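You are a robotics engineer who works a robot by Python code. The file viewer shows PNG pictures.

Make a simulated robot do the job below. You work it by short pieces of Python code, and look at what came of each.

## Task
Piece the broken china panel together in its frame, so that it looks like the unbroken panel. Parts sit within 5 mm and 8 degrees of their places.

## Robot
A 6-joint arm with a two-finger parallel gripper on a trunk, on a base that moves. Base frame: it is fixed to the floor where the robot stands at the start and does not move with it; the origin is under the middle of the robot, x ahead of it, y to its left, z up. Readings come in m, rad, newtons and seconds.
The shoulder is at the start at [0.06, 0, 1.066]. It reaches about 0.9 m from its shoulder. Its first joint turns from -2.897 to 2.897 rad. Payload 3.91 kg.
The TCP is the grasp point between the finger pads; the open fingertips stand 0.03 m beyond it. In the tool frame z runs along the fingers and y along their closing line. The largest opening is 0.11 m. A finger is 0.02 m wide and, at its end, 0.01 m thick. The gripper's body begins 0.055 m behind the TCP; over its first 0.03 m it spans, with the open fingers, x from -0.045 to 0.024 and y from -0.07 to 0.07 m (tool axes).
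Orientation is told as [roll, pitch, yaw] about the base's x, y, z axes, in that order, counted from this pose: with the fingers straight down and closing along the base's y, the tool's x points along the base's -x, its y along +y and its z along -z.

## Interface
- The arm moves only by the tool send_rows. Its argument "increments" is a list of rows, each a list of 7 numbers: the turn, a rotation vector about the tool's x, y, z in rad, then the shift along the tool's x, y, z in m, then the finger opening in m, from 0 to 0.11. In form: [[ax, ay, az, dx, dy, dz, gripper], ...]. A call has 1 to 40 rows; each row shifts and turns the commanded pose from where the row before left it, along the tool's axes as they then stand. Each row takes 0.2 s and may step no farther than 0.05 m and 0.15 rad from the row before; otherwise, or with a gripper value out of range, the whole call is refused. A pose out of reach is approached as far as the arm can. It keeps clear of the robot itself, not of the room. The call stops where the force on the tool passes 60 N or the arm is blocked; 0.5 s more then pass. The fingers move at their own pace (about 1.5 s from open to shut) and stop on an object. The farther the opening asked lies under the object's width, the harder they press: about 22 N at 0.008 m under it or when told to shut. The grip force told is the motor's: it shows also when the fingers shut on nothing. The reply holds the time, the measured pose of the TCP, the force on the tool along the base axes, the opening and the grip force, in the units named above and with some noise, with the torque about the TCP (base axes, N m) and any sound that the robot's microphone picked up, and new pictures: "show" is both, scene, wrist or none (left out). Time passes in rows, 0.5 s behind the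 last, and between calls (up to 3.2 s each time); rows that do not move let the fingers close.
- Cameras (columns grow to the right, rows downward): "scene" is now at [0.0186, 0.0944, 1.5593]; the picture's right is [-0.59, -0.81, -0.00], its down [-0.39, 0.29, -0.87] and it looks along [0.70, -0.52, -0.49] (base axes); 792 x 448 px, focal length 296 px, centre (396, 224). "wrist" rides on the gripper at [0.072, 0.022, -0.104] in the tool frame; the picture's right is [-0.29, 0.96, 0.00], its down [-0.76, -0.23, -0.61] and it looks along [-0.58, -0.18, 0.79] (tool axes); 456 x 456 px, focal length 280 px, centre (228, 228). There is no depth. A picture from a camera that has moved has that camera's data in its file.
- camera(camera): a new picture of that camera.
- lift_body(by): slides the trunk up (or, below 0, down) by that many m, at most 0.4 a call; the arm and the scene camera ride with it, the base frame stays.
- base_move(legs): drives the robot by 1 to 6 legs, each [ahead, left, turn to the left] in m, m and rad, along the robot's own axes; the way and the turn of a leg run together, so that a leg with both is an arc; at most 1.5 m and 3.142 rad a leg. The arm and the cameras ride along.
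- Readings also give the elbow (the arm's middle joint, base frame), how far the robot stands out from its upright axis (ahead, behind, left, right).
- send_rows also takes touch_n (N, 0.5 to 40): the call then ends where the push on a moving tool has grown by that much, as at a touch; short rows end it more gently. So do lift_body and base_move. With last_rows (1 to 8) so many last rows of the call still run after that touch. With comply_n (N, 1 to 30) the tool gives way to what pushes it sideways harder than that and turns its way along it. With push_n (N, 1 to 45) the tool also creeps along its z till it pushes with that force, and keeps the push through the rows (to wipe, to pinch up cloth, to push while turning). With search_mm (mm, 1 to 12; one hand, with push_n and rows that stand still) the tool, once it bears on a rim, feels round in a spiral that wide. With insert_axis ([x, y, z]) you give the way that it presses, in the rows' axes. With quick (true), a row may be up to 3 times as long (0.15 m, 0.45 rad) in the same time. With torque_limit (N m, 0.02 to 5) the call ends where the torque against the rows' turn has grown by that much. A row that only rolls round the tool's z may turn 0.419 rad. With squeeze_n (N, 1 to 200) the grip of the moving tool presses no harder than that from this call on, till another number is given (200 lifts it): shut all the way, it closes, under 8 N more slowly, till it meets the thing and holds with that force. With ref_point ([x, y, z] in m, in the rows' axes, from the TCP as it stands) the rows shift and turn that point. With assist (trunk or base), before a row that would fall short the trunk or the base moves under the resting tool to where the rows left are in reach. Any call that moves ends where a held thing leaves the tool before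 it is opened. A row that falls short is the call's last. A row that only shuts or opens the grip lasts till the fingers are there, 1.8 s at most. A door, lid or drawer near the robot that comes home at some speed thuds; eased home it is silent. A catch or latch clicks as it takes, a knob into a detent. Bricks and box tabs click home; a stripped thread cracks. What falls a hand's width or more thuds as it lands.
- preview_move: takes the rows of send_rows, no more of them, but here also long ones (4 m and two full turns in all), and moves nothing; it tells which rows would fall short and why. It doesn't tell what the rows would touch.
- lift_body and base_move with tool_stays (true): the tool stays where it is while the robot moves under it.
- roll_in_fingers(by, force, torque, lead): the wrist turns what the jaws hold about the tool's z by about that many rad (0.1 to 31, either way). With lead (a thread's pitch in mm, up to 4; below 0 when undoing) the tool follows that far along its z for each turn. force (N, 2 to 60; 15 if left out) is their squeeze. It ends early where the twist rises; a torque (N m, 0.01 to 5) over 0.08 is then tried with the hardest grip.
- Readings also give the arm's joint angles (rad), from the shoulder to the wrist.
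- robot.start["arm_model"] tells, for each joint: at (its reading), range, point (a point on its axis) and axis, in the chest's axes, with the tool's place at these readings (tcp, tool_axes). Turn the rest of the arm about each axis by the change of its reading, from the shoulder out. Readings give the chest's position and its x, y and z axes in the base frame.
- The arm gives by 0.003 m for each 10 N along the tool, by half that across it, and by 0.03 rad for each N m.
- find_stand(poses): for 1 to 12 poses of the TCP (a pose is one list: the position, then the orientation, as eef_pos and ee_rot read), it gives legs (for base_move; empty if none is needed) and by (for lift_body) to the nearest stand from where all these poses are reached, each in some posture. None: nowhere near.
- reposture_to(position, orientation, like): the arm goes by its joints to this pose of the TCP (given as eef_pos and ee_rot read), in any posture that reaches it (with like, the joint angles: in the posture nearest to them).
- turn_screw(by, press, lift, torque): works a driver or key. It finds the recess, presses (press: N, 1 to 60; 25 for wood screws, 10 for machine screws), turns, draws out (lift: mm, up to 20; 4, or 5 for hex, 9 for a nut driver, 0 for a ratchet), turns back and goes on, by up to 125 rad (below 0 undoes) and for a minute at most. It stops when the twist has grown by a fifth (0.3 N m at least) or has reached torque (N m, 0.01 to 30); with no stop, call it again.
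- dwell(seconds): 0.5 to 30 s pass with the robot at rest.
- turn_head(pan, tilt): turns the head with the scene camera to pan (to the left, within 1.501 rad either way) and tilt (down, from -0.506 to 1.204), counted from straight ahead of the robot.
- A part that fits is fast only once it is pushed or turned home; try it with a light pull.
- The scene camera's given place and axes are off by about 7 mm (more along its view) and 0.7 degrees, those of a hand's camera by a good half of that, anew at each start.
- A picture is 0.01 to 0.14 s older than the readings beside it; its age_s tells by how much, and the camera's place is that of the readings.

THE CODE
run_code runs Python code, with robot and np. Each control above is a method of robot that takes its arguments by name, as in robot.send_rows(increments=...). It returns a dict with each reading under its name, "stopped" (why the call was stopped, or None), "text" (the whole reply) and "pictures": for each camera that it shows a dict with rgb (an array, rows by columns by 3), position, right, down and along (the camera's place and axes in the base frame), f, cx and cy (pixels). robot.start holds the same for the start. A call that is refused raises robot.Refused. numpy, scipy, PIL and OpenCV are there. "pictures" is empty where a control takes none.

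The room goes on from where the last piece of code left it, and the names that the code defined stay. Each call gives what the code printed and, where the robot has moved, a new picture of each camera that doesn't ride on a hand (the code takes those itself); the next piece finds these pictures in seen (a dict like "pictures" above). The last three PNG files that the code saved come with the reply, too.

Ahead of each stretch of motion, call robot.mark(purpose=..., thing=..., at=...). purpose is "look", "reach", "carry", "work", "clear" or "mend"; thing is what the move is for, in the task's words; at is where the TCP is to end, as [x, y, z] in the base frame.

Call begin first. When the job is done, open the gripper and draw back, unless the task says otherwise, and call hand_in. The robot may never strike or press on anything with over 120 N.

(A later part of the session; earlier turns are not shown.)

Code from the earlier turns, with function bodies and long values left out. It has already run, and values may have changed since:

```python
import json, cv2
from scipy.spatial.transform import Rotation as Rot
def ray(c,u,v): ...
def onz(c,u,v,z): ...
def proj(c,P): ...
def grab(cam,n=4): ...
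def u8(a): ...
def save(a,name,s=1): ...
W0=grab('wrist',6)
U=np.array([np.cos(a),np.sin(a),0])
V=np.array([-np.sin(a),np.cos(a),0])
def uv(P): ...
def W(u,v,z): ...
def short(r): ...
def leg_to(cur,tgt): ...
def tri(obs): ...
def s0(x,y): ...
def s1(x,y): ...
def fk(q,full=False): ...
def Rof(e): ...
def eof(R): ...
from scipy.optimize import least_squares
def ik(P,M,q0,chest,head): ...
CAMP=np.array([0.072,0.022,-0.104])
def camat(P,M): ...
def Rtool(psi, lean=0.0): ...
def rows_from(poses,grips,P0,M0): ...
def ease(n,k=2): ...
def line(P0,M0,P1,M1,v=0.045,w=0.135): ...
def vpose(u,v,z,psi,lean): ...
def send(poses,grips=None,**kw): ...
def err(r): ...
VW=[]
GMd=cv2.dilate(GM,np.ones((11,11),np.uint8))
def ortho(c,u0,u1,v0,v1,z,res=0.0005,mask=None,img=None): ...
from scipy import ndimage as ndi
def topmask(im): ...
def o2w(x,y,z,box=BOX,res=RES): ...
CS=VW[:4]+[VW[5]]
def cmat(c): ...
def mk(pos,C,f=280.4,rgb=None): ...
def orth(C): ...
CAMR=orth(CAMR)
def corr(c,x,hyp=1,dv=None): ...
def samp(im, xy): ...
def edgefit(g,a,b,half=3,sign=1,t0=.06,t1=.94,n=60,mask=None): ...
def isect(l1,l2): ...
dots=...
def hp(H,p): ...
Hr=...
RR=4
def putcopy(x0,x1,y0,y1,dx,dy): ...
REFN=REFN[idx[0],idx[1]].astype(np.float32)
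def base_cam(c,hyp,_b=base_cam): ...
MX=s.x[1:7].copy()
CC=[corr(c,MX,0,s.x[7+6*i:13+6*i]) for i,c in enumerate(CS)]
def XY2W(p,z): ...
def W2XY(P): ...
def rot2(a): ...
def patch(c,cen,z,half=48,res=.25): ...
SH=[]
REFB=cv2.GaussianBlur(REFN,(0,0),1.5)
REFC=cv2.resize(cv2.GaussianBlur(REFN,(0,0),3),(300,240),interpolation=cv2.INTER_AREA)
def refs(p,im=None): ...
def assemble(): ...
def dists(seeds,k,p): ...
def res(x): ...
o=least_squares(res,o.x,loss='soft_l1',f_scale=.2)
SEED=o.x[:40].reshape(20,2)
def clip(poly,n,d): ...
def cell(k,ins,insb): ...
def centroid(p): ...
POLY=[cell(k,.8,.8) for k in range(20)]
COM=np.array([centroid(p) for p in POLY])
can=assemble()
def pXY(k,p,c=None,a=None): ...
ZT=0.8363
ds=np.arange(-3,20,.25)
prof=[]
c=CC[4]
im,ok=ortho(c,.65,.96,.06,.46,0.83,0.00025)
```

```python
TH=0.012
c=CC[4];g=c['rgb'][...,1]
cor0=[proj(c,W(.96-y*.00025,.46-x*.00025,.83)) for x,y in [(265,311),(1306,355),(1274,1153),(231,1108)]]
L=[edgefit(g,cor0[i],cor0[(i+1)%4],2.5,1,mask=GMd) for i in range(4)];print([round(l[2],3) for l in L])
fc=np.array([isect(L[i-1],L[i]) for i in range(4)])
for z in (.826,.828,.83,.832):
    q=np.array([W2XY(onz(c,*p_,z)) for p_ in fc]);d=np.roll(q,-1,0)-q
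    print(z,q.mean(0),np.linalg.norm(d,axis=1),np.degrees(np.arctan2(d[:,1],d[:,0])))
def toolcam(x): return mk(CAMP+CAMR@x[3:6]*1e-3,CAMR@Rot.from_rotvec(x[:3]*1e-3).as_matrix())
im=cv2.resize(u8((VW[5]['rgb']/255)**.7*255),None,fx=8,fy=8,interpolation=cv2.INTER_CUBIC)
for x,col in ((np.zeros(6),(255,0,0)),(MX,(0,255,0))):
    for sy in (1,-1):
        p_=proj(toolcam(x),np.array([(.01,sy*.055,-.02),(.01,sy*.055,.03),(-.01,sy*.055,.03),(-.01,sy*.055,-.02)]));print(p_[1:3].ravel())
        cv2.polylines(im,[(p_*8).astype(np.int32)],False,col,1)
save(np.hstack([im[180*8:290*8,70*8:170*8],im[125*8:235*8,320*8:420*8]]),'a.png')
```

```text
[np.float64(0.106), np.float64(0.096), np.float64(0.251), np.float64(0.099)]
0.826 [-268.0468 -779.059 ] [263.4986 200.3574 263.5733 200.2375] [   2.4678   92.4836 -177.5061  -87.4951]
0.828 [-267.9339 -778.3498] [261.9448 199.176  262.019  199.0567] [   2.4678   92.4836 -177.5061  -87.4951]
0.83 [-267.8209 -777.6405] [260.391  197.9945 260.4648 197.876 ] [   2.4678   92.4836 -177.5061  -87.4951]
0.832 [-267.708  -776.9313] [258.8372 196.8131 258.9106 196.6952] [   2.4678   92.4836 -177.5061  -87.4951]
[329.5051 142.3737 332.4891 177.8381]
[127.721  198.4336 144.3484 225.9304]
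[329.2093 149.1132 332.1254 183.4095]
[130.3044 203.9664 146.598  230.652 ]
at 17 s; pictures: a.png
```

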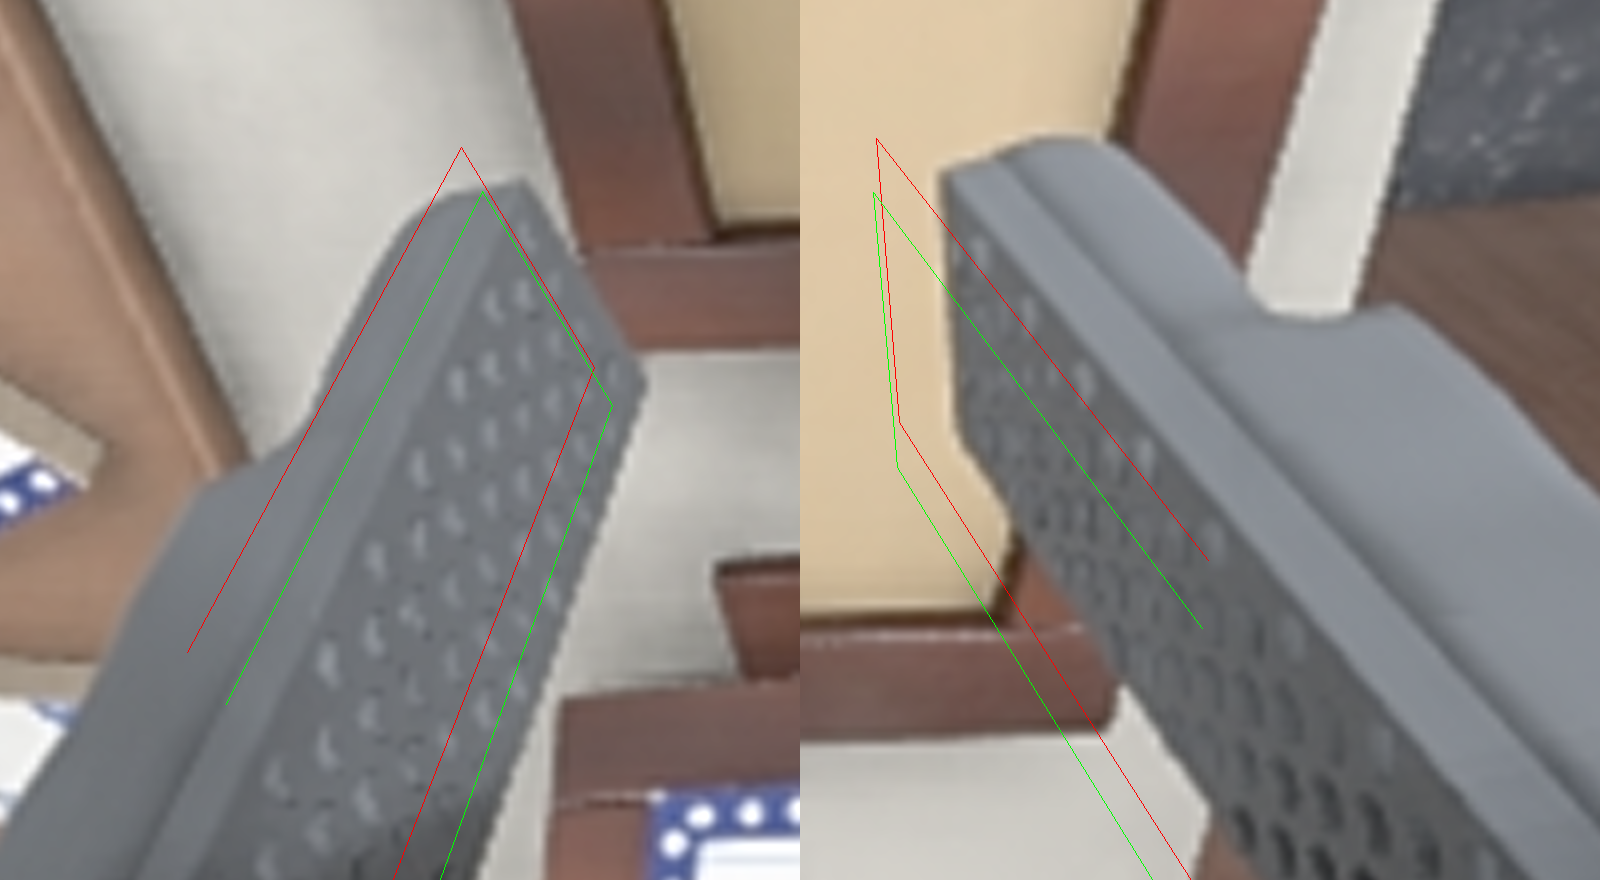

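```python
# pad edge lines, fitted in the pictures (VW[5]: light background)
g=VW[5]['rgb'].mean(2)
def zl(x,y): return (70+x/8,180+y/8)
def zr(x,y): return (320+(x-800)/8,125+y/8)
FE=[] # (sy, kind, a, b)
for sy,kind,a,b,sg in [(-1,'tip',zl(524,180),zl(647,383),-1),(-1,'far',zl(647,383),zl(475,870),-1),(1,'tip',zr(942,174),zr(960,436),1),(1,'far',zr(960,436),zr(1215,800),1),(-1,'near',zl(524,180),zl(200,800),1),(1,'near',zr(942,174),zr(1540,870),-1)]:
    gg=g
    if kind=='far' and sy==-1: gg=VW[4]['rgb'].mean(2)
    if kind=='far' and sy==1: gg=VW[1]['rgb'].mean(2)*0+VW[3]['rgb'].mean(2)
    if kind=='tip' and sy==-1: gg=VW[1]['rgb'].mean(2)
    l=edgefit(gg,a,b,2,sg,.15,.9);FE.append((sy,kind,l[0],l[1]));print(sy,kind,np.array(a),np.array(b),l)
def finger_res(x,ex):  # ex: half width, half gap, tip z (mm offsets)
    tc=toolcam(x);hw=.01+ex[0]*1e-3;hg=.055+ex[1]*1e-3;zt=.03+ex[2]*1e-3;e=[]
    for sy,kind,a,b in FE:
        A,B={'tip':((hw,sy*hg,zt),(-hw,sy*hg,zt)),'far':((-hw,sy*hg,zt),(-hw,sy*hg,0)),'near':((hw,sy*hg,zt),(hw,sy*hg,0))}[kind]
        p_=proj(tc,np.array([A,B]));d=p_[1]-p_[0];n=np.array([-d[1],d[0]])/np.linalg.norm(d);e+=[(a-p_[0])@n,(b-p_[0])@n]
    return np.array(e)
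o=least_squares(lambda x:np.r_[finger_res(x[:6],x[6:])/.3,(x[:3]-MX[:3])/2,x[3:6]/4,x[6:]/.5],np.zeros(9));print(o.x,o.fun[:12]*.3)
```

```text
-1 tip [135.5 202.5] [150.875 227.875] (array([135.8676, 202.2775]), array([151.046 , 227.7713]), np.float64(0.08116727091057505))
-1 far [150.875 227.875] [129.375 288.75 ] (array([151.2475, 228.0065]), array([129.8699, 288.9248]), np.float64(0.09447304885256555))
1 tip [337.75 146.75] [340.  179.5] (array([337.3178, 146.7796]), array([339.4473, 179.538 ]), np.float64(0.10161226706639015))
1 far [340.  179.5] [371.875 225.   ] (array([339.6835, 179.7216]), array([370.8534, 225.716 ]), np.float64(0.09145538219556365))
-1 near [135.5 202.5] [ 95. 280.] (array([135.7378, 202.6251]), array([ 98.1496, 281.6426]), np.float64(0.0666231073279526))
1 near [337.75 146.75] [412.5  233.75] (array([337.9109, 146.6117]), array([411.2479, 234.826 ]), np.float64(0.09485451632845708))
[-3.0769  3.9419  4.2358 -4.8218 -1.8519 -0.8477 -0.4517  0.0456 -0.0071] [ 0.0752  0.0486 -0.0674  0.1709  0.059   0.127  -0.0034  0.0972 -0.1519 -0.1138 -0.196  -0.0707]
at 17 s; pictures: none, as the robot has not moved
```

```python
MX=o.x[:6].copy();HW=0.0096
def T4(R,t):
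    T=np.eye(4);T[:3,:3]=R;T[:3,3]=t;return T
def inv(T): return T4(T[:3,:3].T,-T[:3,:3].T@T[:3,3])
def ex6(x): return T4(Rot.from_rotvec(np.asarray(x[:3])*1e-3).as_matrix(),np.asarray(x[3:6])*1e-3)   # mrad, mm
def lg6(T): return np.r_[Rot.from_matrix(T[:3,:3]).as_rotvec(),T[:3,3]]*1e3
def ap(T,p): return np.asarray(p)@T[:3,:3].T+T[:3,3]
BXY=np.stack([-V,-U,[0,0,-1.]],1)
def Tflat(c,a,z): return T4(BXY@Rot.from_euler('z',a).as_matrix(),XY2W(c,z))
def flat(T):
    Rm=BXY.T@T[:3,:3];return W2XY(T[:3,3]),np.arctan2(Rm[1,0]-Rm[0,1],Rm[0,0]+Rm[1,1]),T[2,3]
def pj(p): return p[...,:2]/p[...,2:]*280.4+228
def Tcam(c): return T4(cmat(c),c['position'])
TNOM=T4(CAMR,CAMP)
def Tread(c):
    p,C=base_cam(c,0);return T4(C,p)
def loc3(k,p=None):
    p=POLY[k] if p is None else np.asarray(p);return np.c_[(p-COM[k])*1e-3,np.zeros(len(p))]
TPL=[]
for k in range(20):
    pe=cell(k,2.6,2.0);gx,gy=np.meshgrid(np.arange(pe[:,0].min(),pe[:,0].max(),.7),np.arange(pe[:,1].min(),pe[:,1].max(),.7));p=np.c_[gx.ravel(),gy.ravel()]
    d=np.roll(pe,-1,0)-pe;ins=np.all([(d[i,0]*(p[:,1]-pe[i,1])-d[i,1]*(p[:,0]-pe[i,0]))>0 for i in range(len(pe))],0);p=p[ins]
    TPL.append((loc3(k,p),refs(p)))
def bil(im,px):
    q=(px-.5).astype(np.float32);x0=np.clip(np.floor(q[:,0]).astype(int),0,454);y0=np.clip(np.floor(q[:,1]).astype(int),0,454)
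    fx=(q[:,0]-x0)[:,None];fy=(q[:,1]-y0)[:,None]
    return im[y0,x0]*(1-fx)*(1-fy)+im[y0,x0+1]*fx*(1-fy)+im[y0+1,x0]*(1-fx)*fy+im[y0+1,x0+1]*fx*fy
def fit_piece(rgb,k,Tco,mask,dof=(2,3,4,5),sig=(4,2,0),minpts=500,prior=None):
    P,Tv=TPL[k];T=Tco.copy();dof=list(dof)
    for sg in sig:
        spx=np.sqrt(np.linalg.norm(T[:3,3])*T[2,3]**2/np.linalg.norm(T[:3,3]))/280.4*1e3
        b=np.sqrt(max(.88**2+sg**2*.25-(.65*spx)**2,.04))/spx
        im=cv2.GaussianBlur(rgb.astype(np.float32),(0,0),b)/255;gy,gx=np.gradient(im,axis=(0,1));big=np.dstack([im,gx,gy])
        Tv_=Tv if sg==0 else refs(P[:,:2]*1e3+COM[k],REFS[sg])
        w=np.ones(len(P))
        for it in range(12):
            pc=ap(T,P);px=pj(pc);ok=(px.min(1)>2)&(px.max(1)<454)&(pc[:,2]>.03)
            pi=np.clip(px,0,455).astype(int);ok&=mask[pi[:,1],pi[:,0]]==0
            if ok.sum()<minpts: return None
            p=P[ok];pc=pc[ok];v=bil(big,px[ok]);n=len(p);ww=w[ok]
            Jp=np.zeros((n,2,3));Jp[:,0,0]=Jp[:,1,1]=280.4/pc[:,2];Jp[:,:,2]=-280.4*pc[:,:2]/pc[:,2:]**2
            Jo=Jp@T[:3,:3];J6=np.concatenate([np.cross(p[:,None,:],Jo),Jo],2)*1e-3
            x_,y_=p[:,0]*30,p[:,1]*30;Js=[];rs=[]
            for ch in range(3):
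                t=Tv_[ok,ch];B=np.c_[t,np.ones(n),x_,y_,x_*x_,x_*y_,y_*y_,t*x_,t*y_]
                Y=np.c_[v[:,ch],v[:,3+ch,None]*J6[:,0]+v[:,6+ch,None]*J6[:,1]]
                Y=Y-B@np.linalg.solve((B.T*ww)@B+1e-6*np.eye(9),(B.T*ww)@Y);rs.append(Y[:,0]);Js.append(Y[:,1:])
            rs=np.array(rs);Js=np.array(Js);H=np.einsum('cni,n,cnj->ij',Js,ww,Js);gr=np.einsum('cni,n,cn->i',Js,ww,rs)
            e2=(rs**2).mean(0);w[ok]=1/(1+e2/.05**2)
            dx=np.zeros(6);dx[dof]=-np.linalg.solve(H[np.ix_(dof,dof)]+1e-7*np.eye(len(dof)),gr[dof]);T=T@ex6(dx)
            if np.abs(dx[3:]).max()<.005 and np.abs(dx[:3]).max()<.1: break
    rms=np.sqrt(e2.mean());cov=np.linalg.inv(H/(rms**2*150)+1e-6*np.eye(6))
    return dict(T=T,cov=cov,rms=rms,frac=ok.mean(),rel=rms/(v[:,:3].std(0).mean()+1e-6),k=k)
REFS={sg:cv2.GaussianBlur(REFB,(0,0),sg*.5*RR) for sg in (2,4,8)}
def prism(Tco,k,grow=0.):
    p=loc3(k);p=p*(1+grow/.03);return pj(ap(Tco,np.r_[p,p+[0,0,TH]]))
def hull_fill(m,px): cv2.fillConvexPoly(m,cv2.convexHull(np.clip(px,-2000,2000).astype(np.float32)).astype(np.int32),1)
def gmask(gap):
    m=np.zeros((456,456),np.uint8);cv2.fillPoly(m,[np.array([(0,323),(130,294),(382,239),(456,222),(456,456),(0,456)])],1)
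    Tct=inv(TNOM@ex6(MX))
    for sy in (1,-1):
        for z0,z1,t0,t1 in ((.031,.0,.0115,.013),(.008,-.05,.017,.022)):
            hull_fill(m,pj(ap(Tct,[(sx*.0112,sy*(gap/2+t),z) for sx in (1,-1) for z,tt in ((z0,t0),(z1,t1)) for t in (-.0008,tt)])))
    return cv2.dilate(m,np.ones((3,3),np.uint8))
G11=gmask(.11)
OBS=[];PICS=list(CS)
for i,c in enumerate(CS):
    for k in range(20):
        T0=inv(Tcam(CC[i]))@Tflat(SH[k]['c'],SH[k]['a'],ZT)
        if T0[2,3]<.05: continue
        f=fit_piece(c['rgb'],k,T0,G11,dof=(2,3,4),sig=(2,0),minpts=2200)
        if f is None: continue
        f=fit_piece(c['rgb'],k,f['T'],G11,dof=range(6),sig=(0,),minpts=2000)
        if f is None: continue
        print(i,k,round(f['frac'],2),round(f['rms'],3),lg6(inv(T0)@f['T']).round(1),np.sqrt(np.diag(f['cov'])).round(1))
        OBS.append((i,('tray',k),f))
save(VW[5]['rgb']*(1-.5*G11[...,None]*np.array([0,1,1])),'a.png',2)
```

```text
0 10 1.0 0.027 [-5.8 -8.6 -4.7  0.2  0.2 -0.8] [20.7 15.7  6.6  0.8  2.9  4. ]
0 11 1.0 0.03 [ 0.8 -7.2 -0.8  0.   0.  -0.3] [ 8.4 12.2  4.8  0.7  0.1  0.9]
0 13 0.99 0.031 [ 4.6  7.1  3.9  0.7  0.  -1.4] [22.4 18.2  9.   2.3  0.1  3.1]
0 14 0.9 0.025 [ 6.7  3.8 -0.1  0.  -0.5  0.4] [15.2 13.8  5.3  0.1  0.5  0.9]
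0 15 1.0 0.04 [-16.5  -5.2   3.4   0.3   1.3   2. ] [16.3 14.8  6.4  0.3  0.9  2. ]
0 18 0.98 0.024 [-5.7  6.8 -0.8  0.2  1.   1.8] [19.6 14.4  3.1  0.1  0.2  0.6]
0 19 1.0 0.025 [ -9.6 -21.4   2.6   0.1   0.1   0.1] [40.3 45.6  4.1  0.3  0.1  1.6]
1 1 0.52 0.027 [ -3.9 -11.5  -7.1   0.5  -0.4  -0.1] [19.5 18.3 14.6  2.4  2.3  2.9]
1 2 1.0 0.039 [-2.7 -3.4  1.3  0.2  0.3 -0.1] [7.9 7.7 5.2 0.6 1.3 1.5]
1 3 1.0 0.032 [ 2.2 -2.9 -0.5  0.2 -0.5  0. ] [13.  11.7  7.2  1.   2.   2.1]
1 5 1.0 0.031 [ 3.  -2.  -1.  -0.2 -1.2  0.9] [10.8  9.2  4.8  0.2  1.9  2.2]
1 6 1.0 0.034 [12.4  5.9  1.5  0.6 -0.1  0.7] [32.3 33.4 12.7  1.8  0.2  3. ]
1 7 1.0 0.029 [-2.8  5.6  1.1  0.2 -0.3  0.1] [8.5 9.3 3.1 0.4 0.6 1.1]
1 11 1.0 0.019 [ -8.1 -10.1   1.4   0.1   0.1   0. ] [14.9 13.1  3.1  0.2  0.1  0.8]
2 0 1.0 0.024 [  7.8 -19.3   7.2  -2.8   0.2   2.7] [16.2 18.2  9.   1.8  0.2  2.1]
2 1 1.0 0.028 [-2.5 -1.4  1.8  1.   0.1  0.6] [ 8.8 10.6  4.7  0.9  0.1  1. ]
2 2 0.82 0.045 [-2.5  0.5  1.1 -0.6  1.5  1.1] [10.4 11.2  6.8  0.9  2.1  2.1]
2 3 0.91 0.034 [-4.2  3.9  9.1  2.  -1.3  1.2] [ 9.  14.7  9.6  2.4  1.7  2.2]
2 4 1.0 0.031 [-5.9  0.3  0.6  0.1 -0.8  0.8] [18.6 11.5  5.9  0.1  0.6  1.2]
2 5 1.0 0.035 [-2.2  1.8  1.6  0.6 -0.4  0.6] [11.9 16.9  6.2  0.6  0.4  1.2]
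2 6 1.0 0.04 [ 6.2 -4.9  4.1  0.2  0.6  0.5] [34.6 23.4 10.4  1.7  3.6  4.9]
3 6 0.76 0.026 [39.2 19.9  6.   2.8  2.7  3. ] [34.2 36.8 17.7  5.3  5.3  6.1]
3 8 1.0 0.029 [-3.3 -2.   2.7  0.5  0.2  0.1] [10.  11.1  6.2  1.3  0.3  1.7]
3 9 1.0 0.038 [-14.4  13.   -1.2   0.3   0.   -0.1] [31.4 41.5 22.1  4.1  0.7  5.6]
3 11 1.0 0.034 [-2.6  1.6 -1.1  0.8  0.6  0.4] [9.5 8.7 5.9 2.  1.6 2.2]
3 12 1.0 0.032 [ 5.4 -3.4 -1.3  0.3 -1.   1.7] [28.1 20.3  8.9  0.4  1.   2.2]
3 13 1.0 0.032 [ 4.3 -1.3  2.9 -0.  -0.4  0.4] [27.  28.2 10.8  0.1  0.8  1.7]
3 14 1.0 0.021 [-0.8 -5.4  0.7  0.3 -0.   0. ] [7.8 8.1 3.3 0.8 0.1 1.2]
3 15 0.89 0.041 [-2.8  0.2  0.3 -0.9  1.5  1.1] [11.2 10.2  6.   1.2  1.9  2.2]
3 16 1.0 0.052 [ 20.4 -16.2  -0.9   0.2   0.1   0.9] [34.2 29.6  5.6  0.3  0.2  1.4]
3 17 1.0 0.04 [13.9 15.5  0.9 -0.   0.  -0.1] [39.  35.8  5.2  0.1  0.2  1.4]
3 18 1.0 0.017 [ -3.3 -12.9  -0.5  -0.9  -0.6   2. ] [ 8.5 14.6  2.7  0.4  0.3  1.4]
4 1 1.0 0.049 [ 1.2 -2.9 -1.4  3.3  2.6  2.2] [18.7 16.6 12.   8.2  6.9  6.9]
4 4 1.0 0.049 [ 1.3 -2.4 -3.1  2.  -0.6  1.3] [14.2 20.5 11.2  5.3  1.8  5. ]
4 8 0.99 0.03 [ 2.6  2.4 -0.6 -0.2  1.1  0.2] [11.5 10.8  5.   0.2  1.8  1.8]
at 17 s; pictures: a.png
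```

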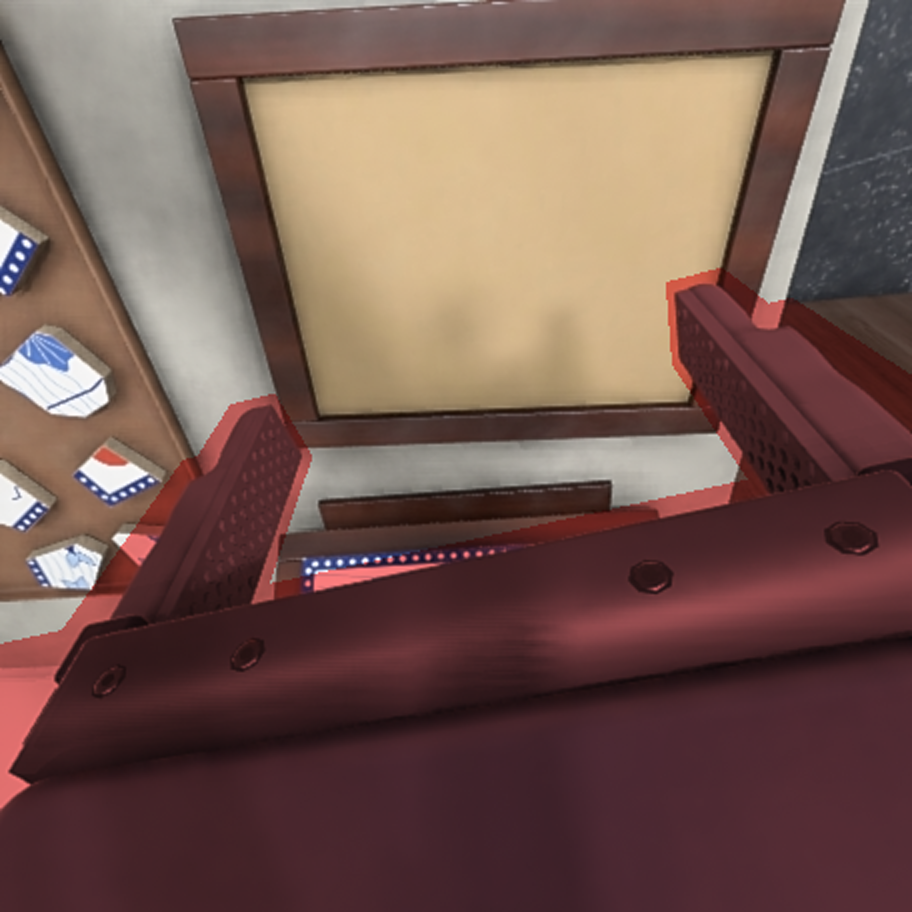

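```python
def whiten(f): return np.linalg.cholesky(np.linalg.inv(f['cov']+np.diag([4,4,2,.06,.06,.06])**2)).T
TRAY={k:np.r_[SH[k]['c'],SH[k]['a']] for k in range(20)}
def ba_tray():
    global MX,ZT
    ob=[o for o in OBS if o[1][0]=='tray'];pi=sorted({o[0] for o in ob});n=len(pi);TR={i:Tread(PICS[i]) for i in pi};Ls=[whiten(o[2]) for o in ob]
    def res(x):
        mx=x[:6];z=.836+x[9]*1e-3;e=[mx[:3]/6,mx[3:]/4,finger_res(mx,x[6:9])/.3,x[6:9]/.4];Tc={}
        for j,i in enumerate(pi):
            d=x[70+6*j:76+6*j];Tc[i]=TR[i]@ex6(mx)@ex6(d);e.append(d/.55)
        for (i,(_,k),f),L in zip(ob,Ls):
            s=x[10+3*k:13+3*k];e.append(L@lg6(inv(f['T'])@inv(Tc[i])@Tflat(TRAY[k][:2]+s[:2],TRAY[k][2]+s[2]*1e-3,z)))
        return np.concatenate(e)
    o=least_squares(res,np.r_[MX,0,0,0,(ZT-.836)*1e3,np.zeros(60+6*n)]);sd=np.sqrt(np.diag(np.linalg.inv(o.jac.T@o.jac)))
    MX=o.x[:6].copy();ZT=.836+o.x[9]*1e-3
    for k in range(20): TRAY[k]=TRAY[k]+o.x[10+3*k:13+3*k]*[1,1,1e-3]
    print('BA',o.x[:10].round(2),sd[:10].round(2),'cost',round(o.cost,1),'pic sd',o.x[70:].reshape(-1,6).std(0).round(2))
    return {i:TR[i]@ex6(MX)@ex6(o.x[70+6*j:76+6*j]) for j,i in enumerate(pi)}
TC=ba_tray()
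def camT(T,rgb=None): return mk(T[:3,3],T[:3,:3],280.4,rgb)
c=camT(TC[4],VW[5]['rgb']);q=np.array([W2XY(onz(c,*p_,.828)) for p_ in fc]);print(q,q.mean(0))
FR=np.array([q.mean(0)[0],q.mean(0)[1]+.6,np.radians(2.47)]);ZF=.828
def slot(k): return np.r_[FR[:2]+rot2(FR[2])@(COM[k]-[130,100]),FR[2]]
# grips
def grips_of(k):
    P=POLY[k]-COM[k];out=[]
    for i in range(len(P)):
        a,b=P[i],P[(i+1)%len(P)];L=np.linalg.norm(b-a)
        if L<9: continue
        t=(b-a)/L;n=np.array([t[1],-t[0]]);S=P@t;D=P@n;dA=a@n;best=None
        for s in np.arange(-14,14.1,.5):
            worst=1e9
            for es in (-1.5,0,1.5):
                lo,hi=s+es-9.5,s+es+9.5;a0,a1=max(lo,a@t),min(hi,b@t)
                Q=clip(clip(P,t,hi),-t,-lo);dq=Q@n;dB=dq.min();near=Q[dq<dB+.5]@t
                # slope of the far side at the contact
                sB=(Q[dq.argmin()]@t);isv=np.abs(S[D<dB+1e-6]-sB).min()<1e-6 if (D<dB+1e-6).any() else False
                isv=abs(D.min()-dB)<1e-6;sl=0
                if not isv:
                    Q2=clip(P,t,hi-.5) if abs(sB-hi)<1e-6 else clip(P,-t,-lo-.5);sl=np.degrees(np.arctan(((Q2@n).min()-dB)/.5))
                mg=min(sB-a0,a1-sB) if isv else min(a1-a0-9,4)-sl*.45
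                if not isv and not (a0-.1<=sB<=a1+.1): mg-=4
                sc=min(mg,5)-.35*abs(sB if isv else (s+sB)/2)-.05*abs(s)
                if sc<worst: worst=sc
                if es==0: info=dict(k=k,edge=i,n=n,t=t,s=s,w=dA-dB,mid=(dA+dB)/2*n+s*t,sB=sB,vertex=isv,slope=sl,mg=mg,L=L)
            if best is None or worst>best['score']: best=dict(info,score=worst)
        if best['vertex']:
            j=D.argmin();e1=P[j-1]-P[j];e2=P[(j+1)%len(P)]-P[j]
            best['rel']=sorted(np.degrees(np.arcsin([e1@n/np.linalg.norm(e1),e2@n/np.linalg.norm(e2)])).round().tolist())
        out.append(best)
    return sorted(out,key=lambda g:-g['score'])
GR=[grips_of(k) for k in range(20)]
for k in range(20):
    print(k,'tray u,v',(-TRAY[k][1]).round(),(-TRAY[k][0]).round(),'turn cw',round((np.degrees(FR[2]-TRAY[k][2])+180)%360-180),'slot',(-slot(k)[[1,0]]).round())
    for g in GR[k]:
        if g['score']>-2.5:
            nt=rot2(TRAY[k][2])@g['n'];phi=(np.degrees(np.arctan2(nt[1],nt[0]))+90)%180-90
            print('    e%d sc %.1f w %.0f s %.1f sB %.1f L %.0f phi %.0f'%(g['edge'],g['score'],g['w'],g['s'],g['sB'],g['L'],phi),g.get('rel',('slope',round(g['slope']))))
```

```text
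BA [-3.49  3.73  4.39 -4.78 -1.95 -0.62 -0.45 -0.02  0.02 -0.51] [0.93 0.95 0.86 0.16 0.32 1.   0.1  0.35 0.39 0.94] cost 21.8 pic sd [0.16 0.24 0.12 0.52 0.11 0.27]
[[-391.4576 -885.4312]
 [-130.1735 -873.8067]
 [-139.0135 -675.1826]
 [-400.3116 -686.8362]] [-265.2391 -780.3142]
0 tray u,v 998.0 -37.0 turn cw -79 slot [806. 268.]
    e3 sc 4.9 w 71 s 0.0 sB -0.3 L 19 phi 36 [14.0, 49.0]
    e5 sc 4.4 w 55 s 0.0 sB -1.3 L 11 phi -49 [26.0, 30.0]
    e2 sc 2.0 w 52 s 5.0 sB 7.8 L 35 phi -23 [9.0, 26.0]
    e1 sc 1.8 w 50 s -5.5 sB -8.4 L 44 phi -79 [7.0, 30.0]
    e4 sc 0.2 w 50 s -4.5 sB 5.0 L 35 phi -87 ('slope', 7)
    e6 sc -0.8 w 52 s 4.5 sB -5.0 L 41 phi -13 ('slope', 9)
1 tray u,v 1007.0 -125.0 turn cw 85 slot [712. 271.]
    e1 sc 4.8 w 50 s 0.0 sB 0.4 L 56 phi 74 [27.0, 38.0]
    e3 sc 2.3 w 56 s 4.5 sB 7.1 L 51 phi 35 [28.0, 38.0]
2 tray u,v 999.0 -259.0 turn cw 164 slot [705. 321.]
    e4 sc 2.6 w 68 s 3.5 sB 6.4 L 56 phi -5 [35.0, 67.0]
    e0 sc 0.2 w 49 s 4.5 sB -5.0 L 74 phi -71 ('slope', 7)
    e3 sc 0.2 w 49 s -4.5 sB 5.0 L 40 phi -78 ('slope', 7)
    e1 sc -0.4 w 73 s -11.0 sB -14.0 L 42 phi 30 [35.0, 79.0]
3 tray u,v 1003.0 -362.0 turn cw 7 slot [805. 158.]
    e0 sc 4.7 w 55 s 0.0 sB -1.0 L 65 phi -4 [23.0, 28.0]
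    e2 sc 1.6 w 67 s 0.0 sB 1.7 L 10 phi -56 [50.0, 52.0]
    e1 sc -0.3 w 63 s -10.5 sB -13.5 L 41 phi -78 [27.0, 74.0]
    e5 sc -1.2 w 64 s 13.0 sB 15.9 L 44 phi 74 [27.0, 79.0]
4 tray u,v 911.0 -37.0 turn cw 26 slot [855. 158.]
    e3 sc 0.2 w 53 s 9.5 sB 12.4 L 46 phi -38 [14.0, 76.0]
    e2 sc -1.7 w 42 s -4.5 sB 5.0 L 44 phi 55 ('slope', 11)
    e0 sc -1.7 w 42 s 4.5 sB -5.0 L 55 phi 67 ('slope', 11)
5 tray u,v 924.0 -139.0 turn cw 37 slot [845. 208.]
    e1 sc 2.9 w 58 s 3.0 sB 5.5 L 47 phi -49 [17.0, 24.0]
    e3 sc 2.2 w 63 s -4.5 sB -7.5 L 46 phi 73 [18.0, 57.0]
    e5 sc 1.6 w 59 s -6.0 sB -8.9 L 45 phi -26 [19.0, 24.0]
6 tray u,v 911.0 -238.0 turn cw 109 slot [816. 319.]
    e4 sc 4.2 w 51 s 0.0 sB -2.2 L 50 phi 10 [29.0, 50.0]
    e2 sc 4.0 w 50 s 0.0 sB 2.9 L 43 phi 61 [24.0, 50.0]
    e0 sc 0.5 w 53 s -7.0 sB -10.3 L 34 phi 85 [15.0, 24.0]
7 tray u,v 911.0 -338.0 turn cw 14 slot [698. 163.]
    e2 sc -0.2 w 54 s -10.5 sB -13.2 L 42 phi 7 [19.0, 71.0]
    e3 sc -1.2 w 51 s 13.0 sB 15.8 L 46 phi 60 [18.0, 72.0]
8 tray u,v 825.0 -37.0 turn cw 120 slot [762. 317.]
    e2 sc 4.2 w 62 s 0.0 sB 2.3 L 22 phi -78 [7.0, 43.0]
    e0 sc 3.3 w 71 s 1.5 sB 4.5 L 19 phi 17 [42.0, 52.0]
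    e6 sc 1.3 w 56 s 4.5 sB -5.0 L 37 phi -30 ('slope', 5)
    e3 sc 1.3 w 56 s -4.5 sB 5.0 L 40 phi -34 ('slope', 5)
    e4 sc 0.6 w 57 s -4.5 sB 5.0 L 51 phi 59 ('slope', 6)
    e1 sc 0.3 w 57 s 3.5 sB -6.0 L 25 phi 65 ('slope', 6)
9 tray u,v 825.0 -137.0 turn cw 90 slot [760. 205.]
    e1 sc 2.0 w 39 s -5.0 sB -7.8 L 53 phi -30 [35.0, 40.0]
    e3 sc 1.9 w 39 s 5.5 sB 8.0 L 53 phi -65 [29.0, 35.0]
    e2 sc -2.3 w 66 s 0.0 sB -4.3 L 10 phi 41 [31.0, 45.0]
10 tray u,v 821.0 -241.0 turn cw 1 slot [756. 257.]
    e4 sc 4.2 w 56 s 0.0 sB 2.4 L 23 phi -6 [10.0, 55.0]
    e5 sc 3.4 w 65 s 1.5 sB 4.3 L 20 phi 41 [37.0, 37.0]
    e0 sc 1.8 w 45 s 5.5 sB 8.5 L 51 phi -60 [13.0, 42.0]
    e2 sc 0.9 w 57 s 3.0 sB 7.3 L 34 phi 77 [37.0, 42.0]
    e1 sc -0.9 w 57 s 4.5 sB -5.0 L 24 phi 4 ('slope', 10)
    e3 sc -2.3 w 44 s 4.5 sB -5.0 L 27 phi -48 ('slope', 13)
11 tray u,v 825.0 -338.0 turn cw 78 slot [713. 377.]
    e2 sc 2.0 w 57 s -5.0 sB -7.9 L 52 phi 38 [24.0, 66.0]
    e1 sc -0.5 w 48 s 11.5 sB 14.2 L 63 phi -76 [11.0, 66.0]
    e3 sc -1.6 w 46 s 4.5 sB -5.0 L 42 phi -65 ('slope', 11)
12 tray u,v 739.0 -37.0 turn cw 42 slot [857. 308.]
    e1 sc 4.1 w 48 s 0.0 sB 2.4 L 49 phi -52 [9.0, 50.0]
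    e3 sc 3.6 w 47 s -1.0 sB -3.8 L 51 phi 78 [27.0, 50.0]
    e4 sc -0.5 w 48 s 4.5 sB -5.0 L 32 phi -44 ('slope', 9)
    e2 sc -2.3 w 73 s 0.0 sB 6.0 L 10 phi 10 [41.0, 54.0]
13 tray u,v 739.0 -147.0 turn cw -34 slot [794. 220.]
    e1 sc 4.8 w 54 s 0.0 sB 0.6 L 46 phi -36 [23.0, 51.0]
    e3 sc 4.1 w 53 s 0.0 sB -2.6 L 52 phi -87 [38.0, 51.0]
    e2 sc 2.3 w 63 s 0.0 sB 0.1 L 18 phi 13 [26.0, 42.0]
    e0 sc 1.3 w 57 s 7.0 sB 9.6 L 44 phi 55 [38.0, 42.0]
14 tray u,v 738.0 -238.0 turn cw 39 slot [761. 368.]
    e4 sc 1.8 w 51 s -4.5 sB 5.0 L 51 phi -40 ('slope', 4)
    e2 sc 1.8 w 51 s 4.5 sB -5.0 L 37 phi -36 ('slope', 4)
    e1 sc 0.7 w 50 s -8.5 sB -11.0 L 53 phi 77 [20.0, 63.0]
15 tray u,v 751.0 -345.0 turn cw 153 slot [707. 217.]
    e4 sc 4.8 w 72 s 0.0 sB -0.6 L 23 phi -16 [44.0, 49.0]
    e5 sc 2.5 w 57 s -4.0 sB -6.5 L 42 phi 49 [15.0, 20.0]
    e3 sc 0.2 w 59 s 4.5 sB -5.0 L 30 phi -53 ('slope', 7)
    e0 sc 0.2 w 59 s -4.5 sB 5.0 L 48 phi -60 ('slope', 7)
16 tray u,v 652.0 -37.0 turn cw -179 slot [857. 365.]
    e4 sc 2.6 w 56 s -3.5 sB -6.3 L 57 phi 1 [4.0, 27.0]
    e1 sc 1.5 w 56 s -4.5 sB 5.0 L 32 phi -3 ('slope', 4)
    e0 sc -0.7 w 53 s 4.5 sB -5.0 L 53 phi -89 ('slope', 9)
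    e3 sc -0.7 w 53 s -4.5 sB 5.0 L 48 phi 82 ('slope', 9)
17 tray u,v 653.0 -121.0 turn cw 176 slot [749. 165.]
    e1 sc 4.6 w 60 s 0.0 sB 1.2 L 46 phi 78 [34.0, 50.0]
    e2 sc 3.4 w 69 s -1.5 sB -4.5 L 23 phi -39 [29.0, 46.0]
    e3 sc 3.0 w 56 s -2.5 sB -5.4 L 53 phi 29 [22.0, 50.0]
    e4 sc 2.4 w 63 s -4.0 sB -6.7 L 41 phi -68 [29.0, 34.0]
18 tray u,v 651.0 -204.0 turn cw -122 slot [807. 366.]
    e0 sc -0.0 w 56 s 10.0 sB 12.9 L 42 phi -68 [12.0, 74.0]
    e3 sc -2.2 w 54 s 4.5 sB -5.0 L 37 phi -56 ('slope', 12)
    e2 sc -2.4 w 45 s 4.5 sB -5.0 L 49 phi 38 ('slope', 13)
    e4 sc -2.4 w 45 s -4.5 sB 5.0 L 48 phi 25 ('slope', 13)
19 tray u,v 652.0 -338.0 turn cw 99 slot [857. 260.]
    e0 sc 1.3 w 46 s 4.5 sB -5.0 L 59 phi -7 ('slope', 5)
    e2 sc 1.3 w 46 s -4.5 sB 5.0 L 41 phi -12 ('slope', 5)
    e3 sc -0.7 w 57 s 11.5 sB 14.5 L 49 phi 70 [22.0, 77.0]
    e1 sc -1.5 w 58 s -13.5 sB -16.5 L 45 phi -88 [22.0, 81.0]
at 17 s; pictures: none, as the robot has not moved
```

```python
CT={i:camT(TC[i],PICS[i]['rgb']) for i in TC}
def draw_ortho(c,box,z,res=.0002,ks=range(20),gam=.8):
    im,ok=ortho(c,*box,z,res);im=u8((np.clip(im,0,255)/255)**gam*255).copy()
    for k in ks:
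        p=pXY(k,POLY[k],TRAY[k][:2],TRAY[k][2]);q=np.c_[(box[3]+p[:,0]*1e-3)/res,(box[1]+p[:,1]*1e-3)/res]
        cv2.polylines(im,[q.astype(np.int32)],True,(0,255,0),1)
    for v in np.arange(np.ceil(box[2]*100),box[3]*100):
        x=int((box[3]-v/100)/res);cv2.line(im,(x,0),(x,12),(255,255,0));cv2.putText(im,str(int(v)),(x-14,26),0,.4,(255,255,0))
    for u in np.arange(np.ceil(box[0]*100),box[1]*100):
        y=int((box[1]-u/100)/res);cv2.line(im,(0,y),(12,y),(255,255,0));cv2.putText(im,str(int(u)),(14,y+4),0,.4,(255,255,0))
    return im
a_=draw_ortho(CT[1],(.90,1.08,-.44,-.31),.8235);b_=draw_ortho(CT[0],(.60,.78,-.44,-.31),.8235)
save(np.hstack([a_,b_]),'a.png')
a_=draw_ortho(CT[3],(.59,.71,-.12,.04),.8235);b_=draw_ortho(CT[2],(.96,1.08,-.12,.04),.8235)
save(np.hstack([a_[:600],b_[:600]]),'b.png')
W0['r']=robot.start;c=camT(Tread(W0)@ex6(MX))
print(uv(onz(c,171,78,0)),uv(onz(c,369,143,0)),uv(onz(c,87,163,.82)),uv(onz(c,370,233,.82)))
```

```text
[ 0.4964 -0.4484  0.    ] [0.4947 0.4398 0.    ] [ 0.4756 -0.452   0.82  ] [0.4684 0.0399 0.82  ]
at 17 s; pictures: a.png, b.png
```

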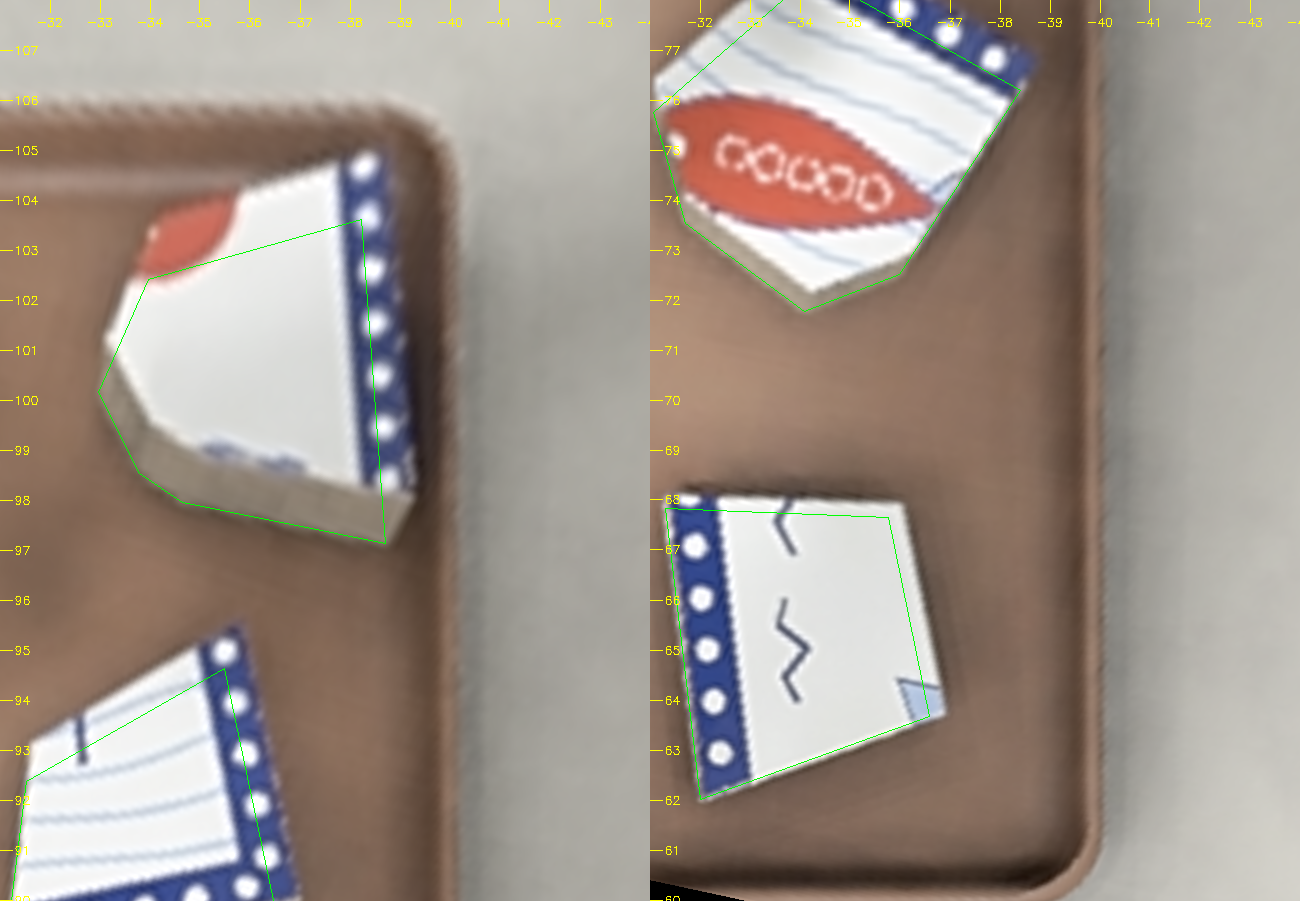

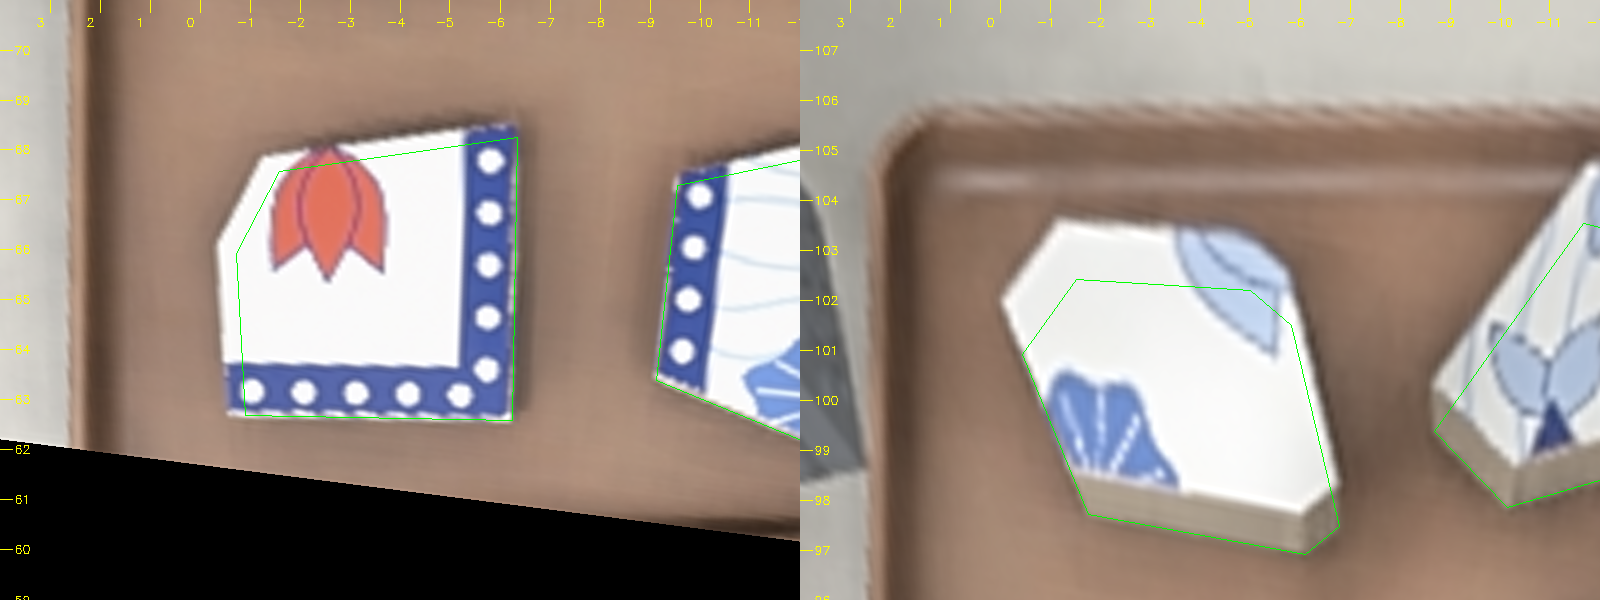

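```python
o=least_squares(lambda x:(pj(Rot.from_rotvec(x[:3]).apply(np.c_[dots*1e-3,np.zeros(len(dots))])+x[3:6])-hp(Hr,dots)).ravel(),[-.38,-.44,2.95,.09,-.05,.36])
TREF=Tread(VW[4])@ex6(MX)@T4(Rot.from_rotvec(o.x[:3]).as_matrix(),o.x[3:6])
for p in [(-.026,-.026,0),(.286,-.026,0),(.286,.226,0),(-.026,.226,0)]: print(uv(ap(TREF,p)))
def boxpts(x,y,z,n=6): return np.array([(a,b,c) for a in np.linspace(*x,n) for b in np.linspace(*y,n) for c in np.linspace(*z,n)])
HAND=np.r_[boxpts((-.045,.024),(-.07,.07),(-.085,-.055)),boxpts((-.06,.04),(-.07,.07),(-.13,-.085)),boxpts((.047,.1),(-.005,.05),(-.135,-.08)),boxpts((-.05,.05),(-.05,.05),(-.26,-.13))]
def refclear(P,M):
    q=ap(inv(TREF),HAND@M.T+P);lo=np.array([-.027,-.027,-.004]);hi=np.array([.287,.227,.06])
    return np.linalg.norm(np.maximum(0,np.maximum(lo-q,q-hi)),axis=1).min()
def Tgrip(g,flip,lean,d):
    # tool pose in the piece's frame; lean>0: fingers point toward +t; d: depth of the lowest tip corner
    n=np.r_[g['n'],0]*flip;t=np.r_[g['t'],0];th=np.radians(lean)
    z=np.array([0,0,1.])*np.cos(th)+t*np.sin(th);x=np.cross(n,z)
    if lean==0: tip=np.r_[g['mid']*1e-3,d]
    else:
        sg=np.sign(lean);e=(t*np.cos(th)-np.array([0,0,1.])*np.sin(th))*sg   # along the tip edge, away from its low corner
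        off=min(.0085,max(.003,.36*(min(d/np.tan(abs(th)),.019)-d*np.tan(abs(th)))))
        low=np.r_[g['mid']*1e-3,d]+t*((g['sB']-g['s'])*1e-3-sg*off);tip=low+e*HW
    return T4(np.stack([x,n,z],1),tip-.03*z)
def Ttray(k): return Tflat(TRAY[k][:2],TRAY[k][2],ZT)
def Tslot(k,dz=0): s=slot(k);return Tflat(s[:2],s[2],ZF+TH+dz)
UB=.178
def wristuv(T): return uv(ap(T,[0,0,-.205]))
def vint(T,R=.687):
    w=wristuv(T);h=R*R-(w[0]-UB-.06)**2-(w[2]-1.066)**2
    return None if h<0 else (round(w[1]-np.sqrt(h),3),round(w[1]+np.sqrt(h),3))
for k in range(8):
    for g in GR[k]:
        if g['score']<-.9: continue
        sg=np.sign((Ttray(k)[:3,:3]@np.r_[g['t'],0])@U)
        for lean in ((18,21,24,27,30,33) if k<4 else (0,6,10,14)):
            G=Tgrip(g,1,sg*lean,.007 if lean else .0045);a,b=vint(Ttray(k)@G),vint(Tslot(k)@G)
            if a is None or b is None: continue
            cl=[round(min(refclear(T[:3,3],T[:3,:3]) for T in (Ttray(k)@Tgrip(g,f,sg*lean,.007),Tslot(k)@Tgrip(g,f,sg*lean,.007))),3) for f in (1,-1)]
            print(k,'e',g['edge'],round(g['score'],1),'lean',sg*lean,'pick',np.array(a),'place',np.array(b),np.array(cl))
```

```text
[1.0924 0.3818 1.0619]
[1.0929 0.0698 1.0617]
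[0.9747 0.0697 0.8391]
[0.9743 0.3817 0.8393]
0 e 3 4.9 lean 24.0 pick [-0.047  0.077] place [-0.264  0.671] [0.021 0.019]
0 e 3 4.9 lean 27.0 pick [-0.102  0.144] place [-0.28   0.672] [0.02  0.018]
0 e 3 4.9 lean 30.0 pick [-0.134  0.189] place [-0.294  0.672] [0.019 0.017]
0 e 3 4.9 lean 33.0 pick [-0.159  0.226] place [-0.309  0.672] [0.018 0.017]
0 e 5 4.4 lean -33.0 pick [-0.224 -0.034] place [-0.068  0.412] [0.068 0.082]
0 e 2 2.0 lean 24.0 pick [-0.146  0.007] place [-0.173  0.545] [0.043 0.056]
0 e 2 2.0 lean 27.0 pick [-0.21   0.063] place [-0.18   0.531] [0.047 0.059]
0 e 2 2.0 lean 30.0 pick [-0.254  0.099] place [-0.186  0.517] [0.051 0.063]
0 e 2 2.0 lean 33.0 pick [-0.291  0.128] place [-0.192  0.502] [0.055 0.066]
0 e 6 -0.8 lean -21.0 pick [-0.097 -0.01 ] place [-0.191  0.575] [0.046 0.035]
0 e 6 -0.8 lean -24.0 pick [-0.181  0.069] place [-0.201  0.564] [0.049 0.038]
0 e 6 -0.8 lean -27.0 pick [-0.229  0.112] place [-0.21   0.552] [0.051 0.041]
0 e 6 -0.8 lean -30.0 pick [-0.266  0.145] place [-0.22   0.541] [0.054 0.044]
0 e 6 -0.8 lean -33.0 pick [-0.298  0.172] place [-0.23   0.529] [0.058 0.048]
1 e 3 2.3 lean 30.0 pick [-0.154  0.018] place [-0.08   0.807] [0.097 0.091]
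1 e 3 2.3 lean 33.0 pick [-0.199  0.076] place [-0.063  0.809] [0.095 0.089]
2 e 4 2.6 lean 24.0 pick [-0.388 -0.156] place [-0.061  0.778] [0.144 0.176]
2 e 4 2.6 lean 27.0 pick [-0.438 -0.108] place [-0.044  0.768] [0.139 0.171]
2 e 4 2.6 lean 30.0 pick [-0.476 -0.072] place [-0.027  0.758] [0.133 0.165]
2 e 4 2.6 lean 33.0 pick [-0.508 -0.042] place [-0.008  0.747] [0.125 0.157]
2 e 1 -0.4 lean -30.0 pick [-0.302 -0.105] place [-0.104  0.688] [0.174 0.149]
2 e 1 -0.4 lean -33.0 pick [-0.346 -0.05 ] place [-0.091  0.67 ] [0.166 0.14 ]
3 e 0 4.7 lean -21.0 pick [-0.415 -0.311] place [-0.318  0.649] [0.157 0.172]
3 e 0 4.7 lean -24.0 pick [-0.493 -0.235] place [-0.328  0.66 ] [0.164 0.176]
3 e 0 4.7 lean -27.0 pick [-0.539 -0.19 ] place [-0.337  0.67 ] [0.172 0.18 ]
3 e 0 4.7 lean -30.0 pick [-0.575 -0.156] place [-0.346  0.68 ] [0.179 0.184]
3 e 0 4.7 lean -33.0 pick [-0.606 -0.127] place [-0.354  0.689] [0.187 0.189]
4 e 3 0.2 lean 0.0 pick [-0.111  0.044] place [-0.124  0.438] [0.078 0.044]
4 e 3 0.2 lean 6.0 pick [-0.206  0.116] place [-0.165  0.472] [0.083 0.053]
4 e 3 0.2 lean 10.0 pick [-0.262  0.152] place [-0.197  0.497] [0.09  0.062]
4 e 3 0.2 lean 14.0 pick [-0.308  0.179] place [-0.226  0.519] [0.097 0.072]
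5 e 1 2.9 lean -0.0 pick [-0.226 -0.053] place [-0.118  0.539] [0.067 0.099]
5 e 1 2.9 lean -6.0 pick [-0.327  0.012] place [-0.163  0.574] [0.082 0.109]
5 e 1 2.9 lean -10.0 pick [-0.376  0.036] place [-0.19   0.594] [0.092 0.115]
5 e 1 2.9 lean -14.0 pick [-0.419  0.055] place [-0.215  0.612] [0.103 0.122]
5 e 3 2.2 lean -6.0 pick [-0.17 -0.08] place [-0.085  0.525] [0.071 0.078]
5 e 3 2.2 lean -10.0 pick [-0.201 -0.018] place [-0.058  0.528] [0.068 0.073]
5 e 3 2.2 lean -14.0 pick [-0.215  0.027] place [-0.031  0.53 ] [0.064 0.067]
5 e 5 1.6 lean 0.0 pick [-0.23  -0.058] place [-0.126  0.54 ] [0.101 0.077]
5 e 5 1.6 lean 6.0 pick [-0.347  0.038] place [-0.161  0.585] [0.112 0.093]
5 e 5 1.6 lean 10.0 pick [-0.398  0.075] place [-0.181  0.612] [0.118 0.103]
5 e 5 1.6 lean 14.0 pick [-0.441  0.104] place [-0.2    0.636] [0.125 0.113]
6 e 4 4.2 lean 0.0 pick [-0.385 -0.1  ] place [-0.056  0.699] [0.106 0.103]
6 e 4 4.2 lean 6.0 pick [-0.464 -0.012] place [-0.017  0.702] [0.098 0.098]
6 e 4 4.2 lean 10.0 pick [-0.503  0.032] place [0.01  0.702] [0.092 0.094]
6 e 4 4.2 lean 14.0 pick [-0.534  0.07 ] place [0.038 0.702] [0.087 0.09 ]
6 e 2 4.0 lean -0.0 pick [-0.355 -0.116] place [-0.055  0.686] [0.123 0.089]
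6 e 2 4.0 lean -6.0 pick [-0.388 -0.04 ] place [-0.01   0.649] [0.111 0.075]
6 e 2 4.0 lean -10.0 pick [-0.402  0.002] place [0.023 0.621] [0.102 0.066]
6 e 2 4.0 lean -14.0 pick [-0.412  0.039] place [0.061 0.589] [0.094 0.057]
6 e 0 0.5 lean 0.0 pick [-0.377 -0.084] place [-0.042  0.679] [0.092 0.113]
6 e 0 0.5 lean 6.0 pick [-0.362 -0.05 ] place [-0.006  0.63 ] [0.077 0.101]
6 e 0 0.5 lean 10.0 pick [-0.351 -0.029] place [0.022 0.594] [0.068 0.093]
6 e 0 0.5 lean 14.0 pick [-0.341 -0.008] place [0.055 0.554] [0.06  0.084]
7 e 2 -0.2 lean 0.0 pick [-0.523 -0.156] place [-0.355  0.684] [0.229 0.215]
7 e 2 -0.2 lean 6.0 pick [-0.592 -0.081] place [-0.365  0.712] [0.239 0.229]
7 e 2 -0.2 lean 10.0 pick [-0.626 -0.042] place [-0.371  0.729] [0.245 0.239]
7 e 2 -0.2 lean 14.0 pick [-0.656 -0.009] place [-0.375  0.746] [0.252 0.249]
at 17 s; pictures: none, as the robot has not moved
```

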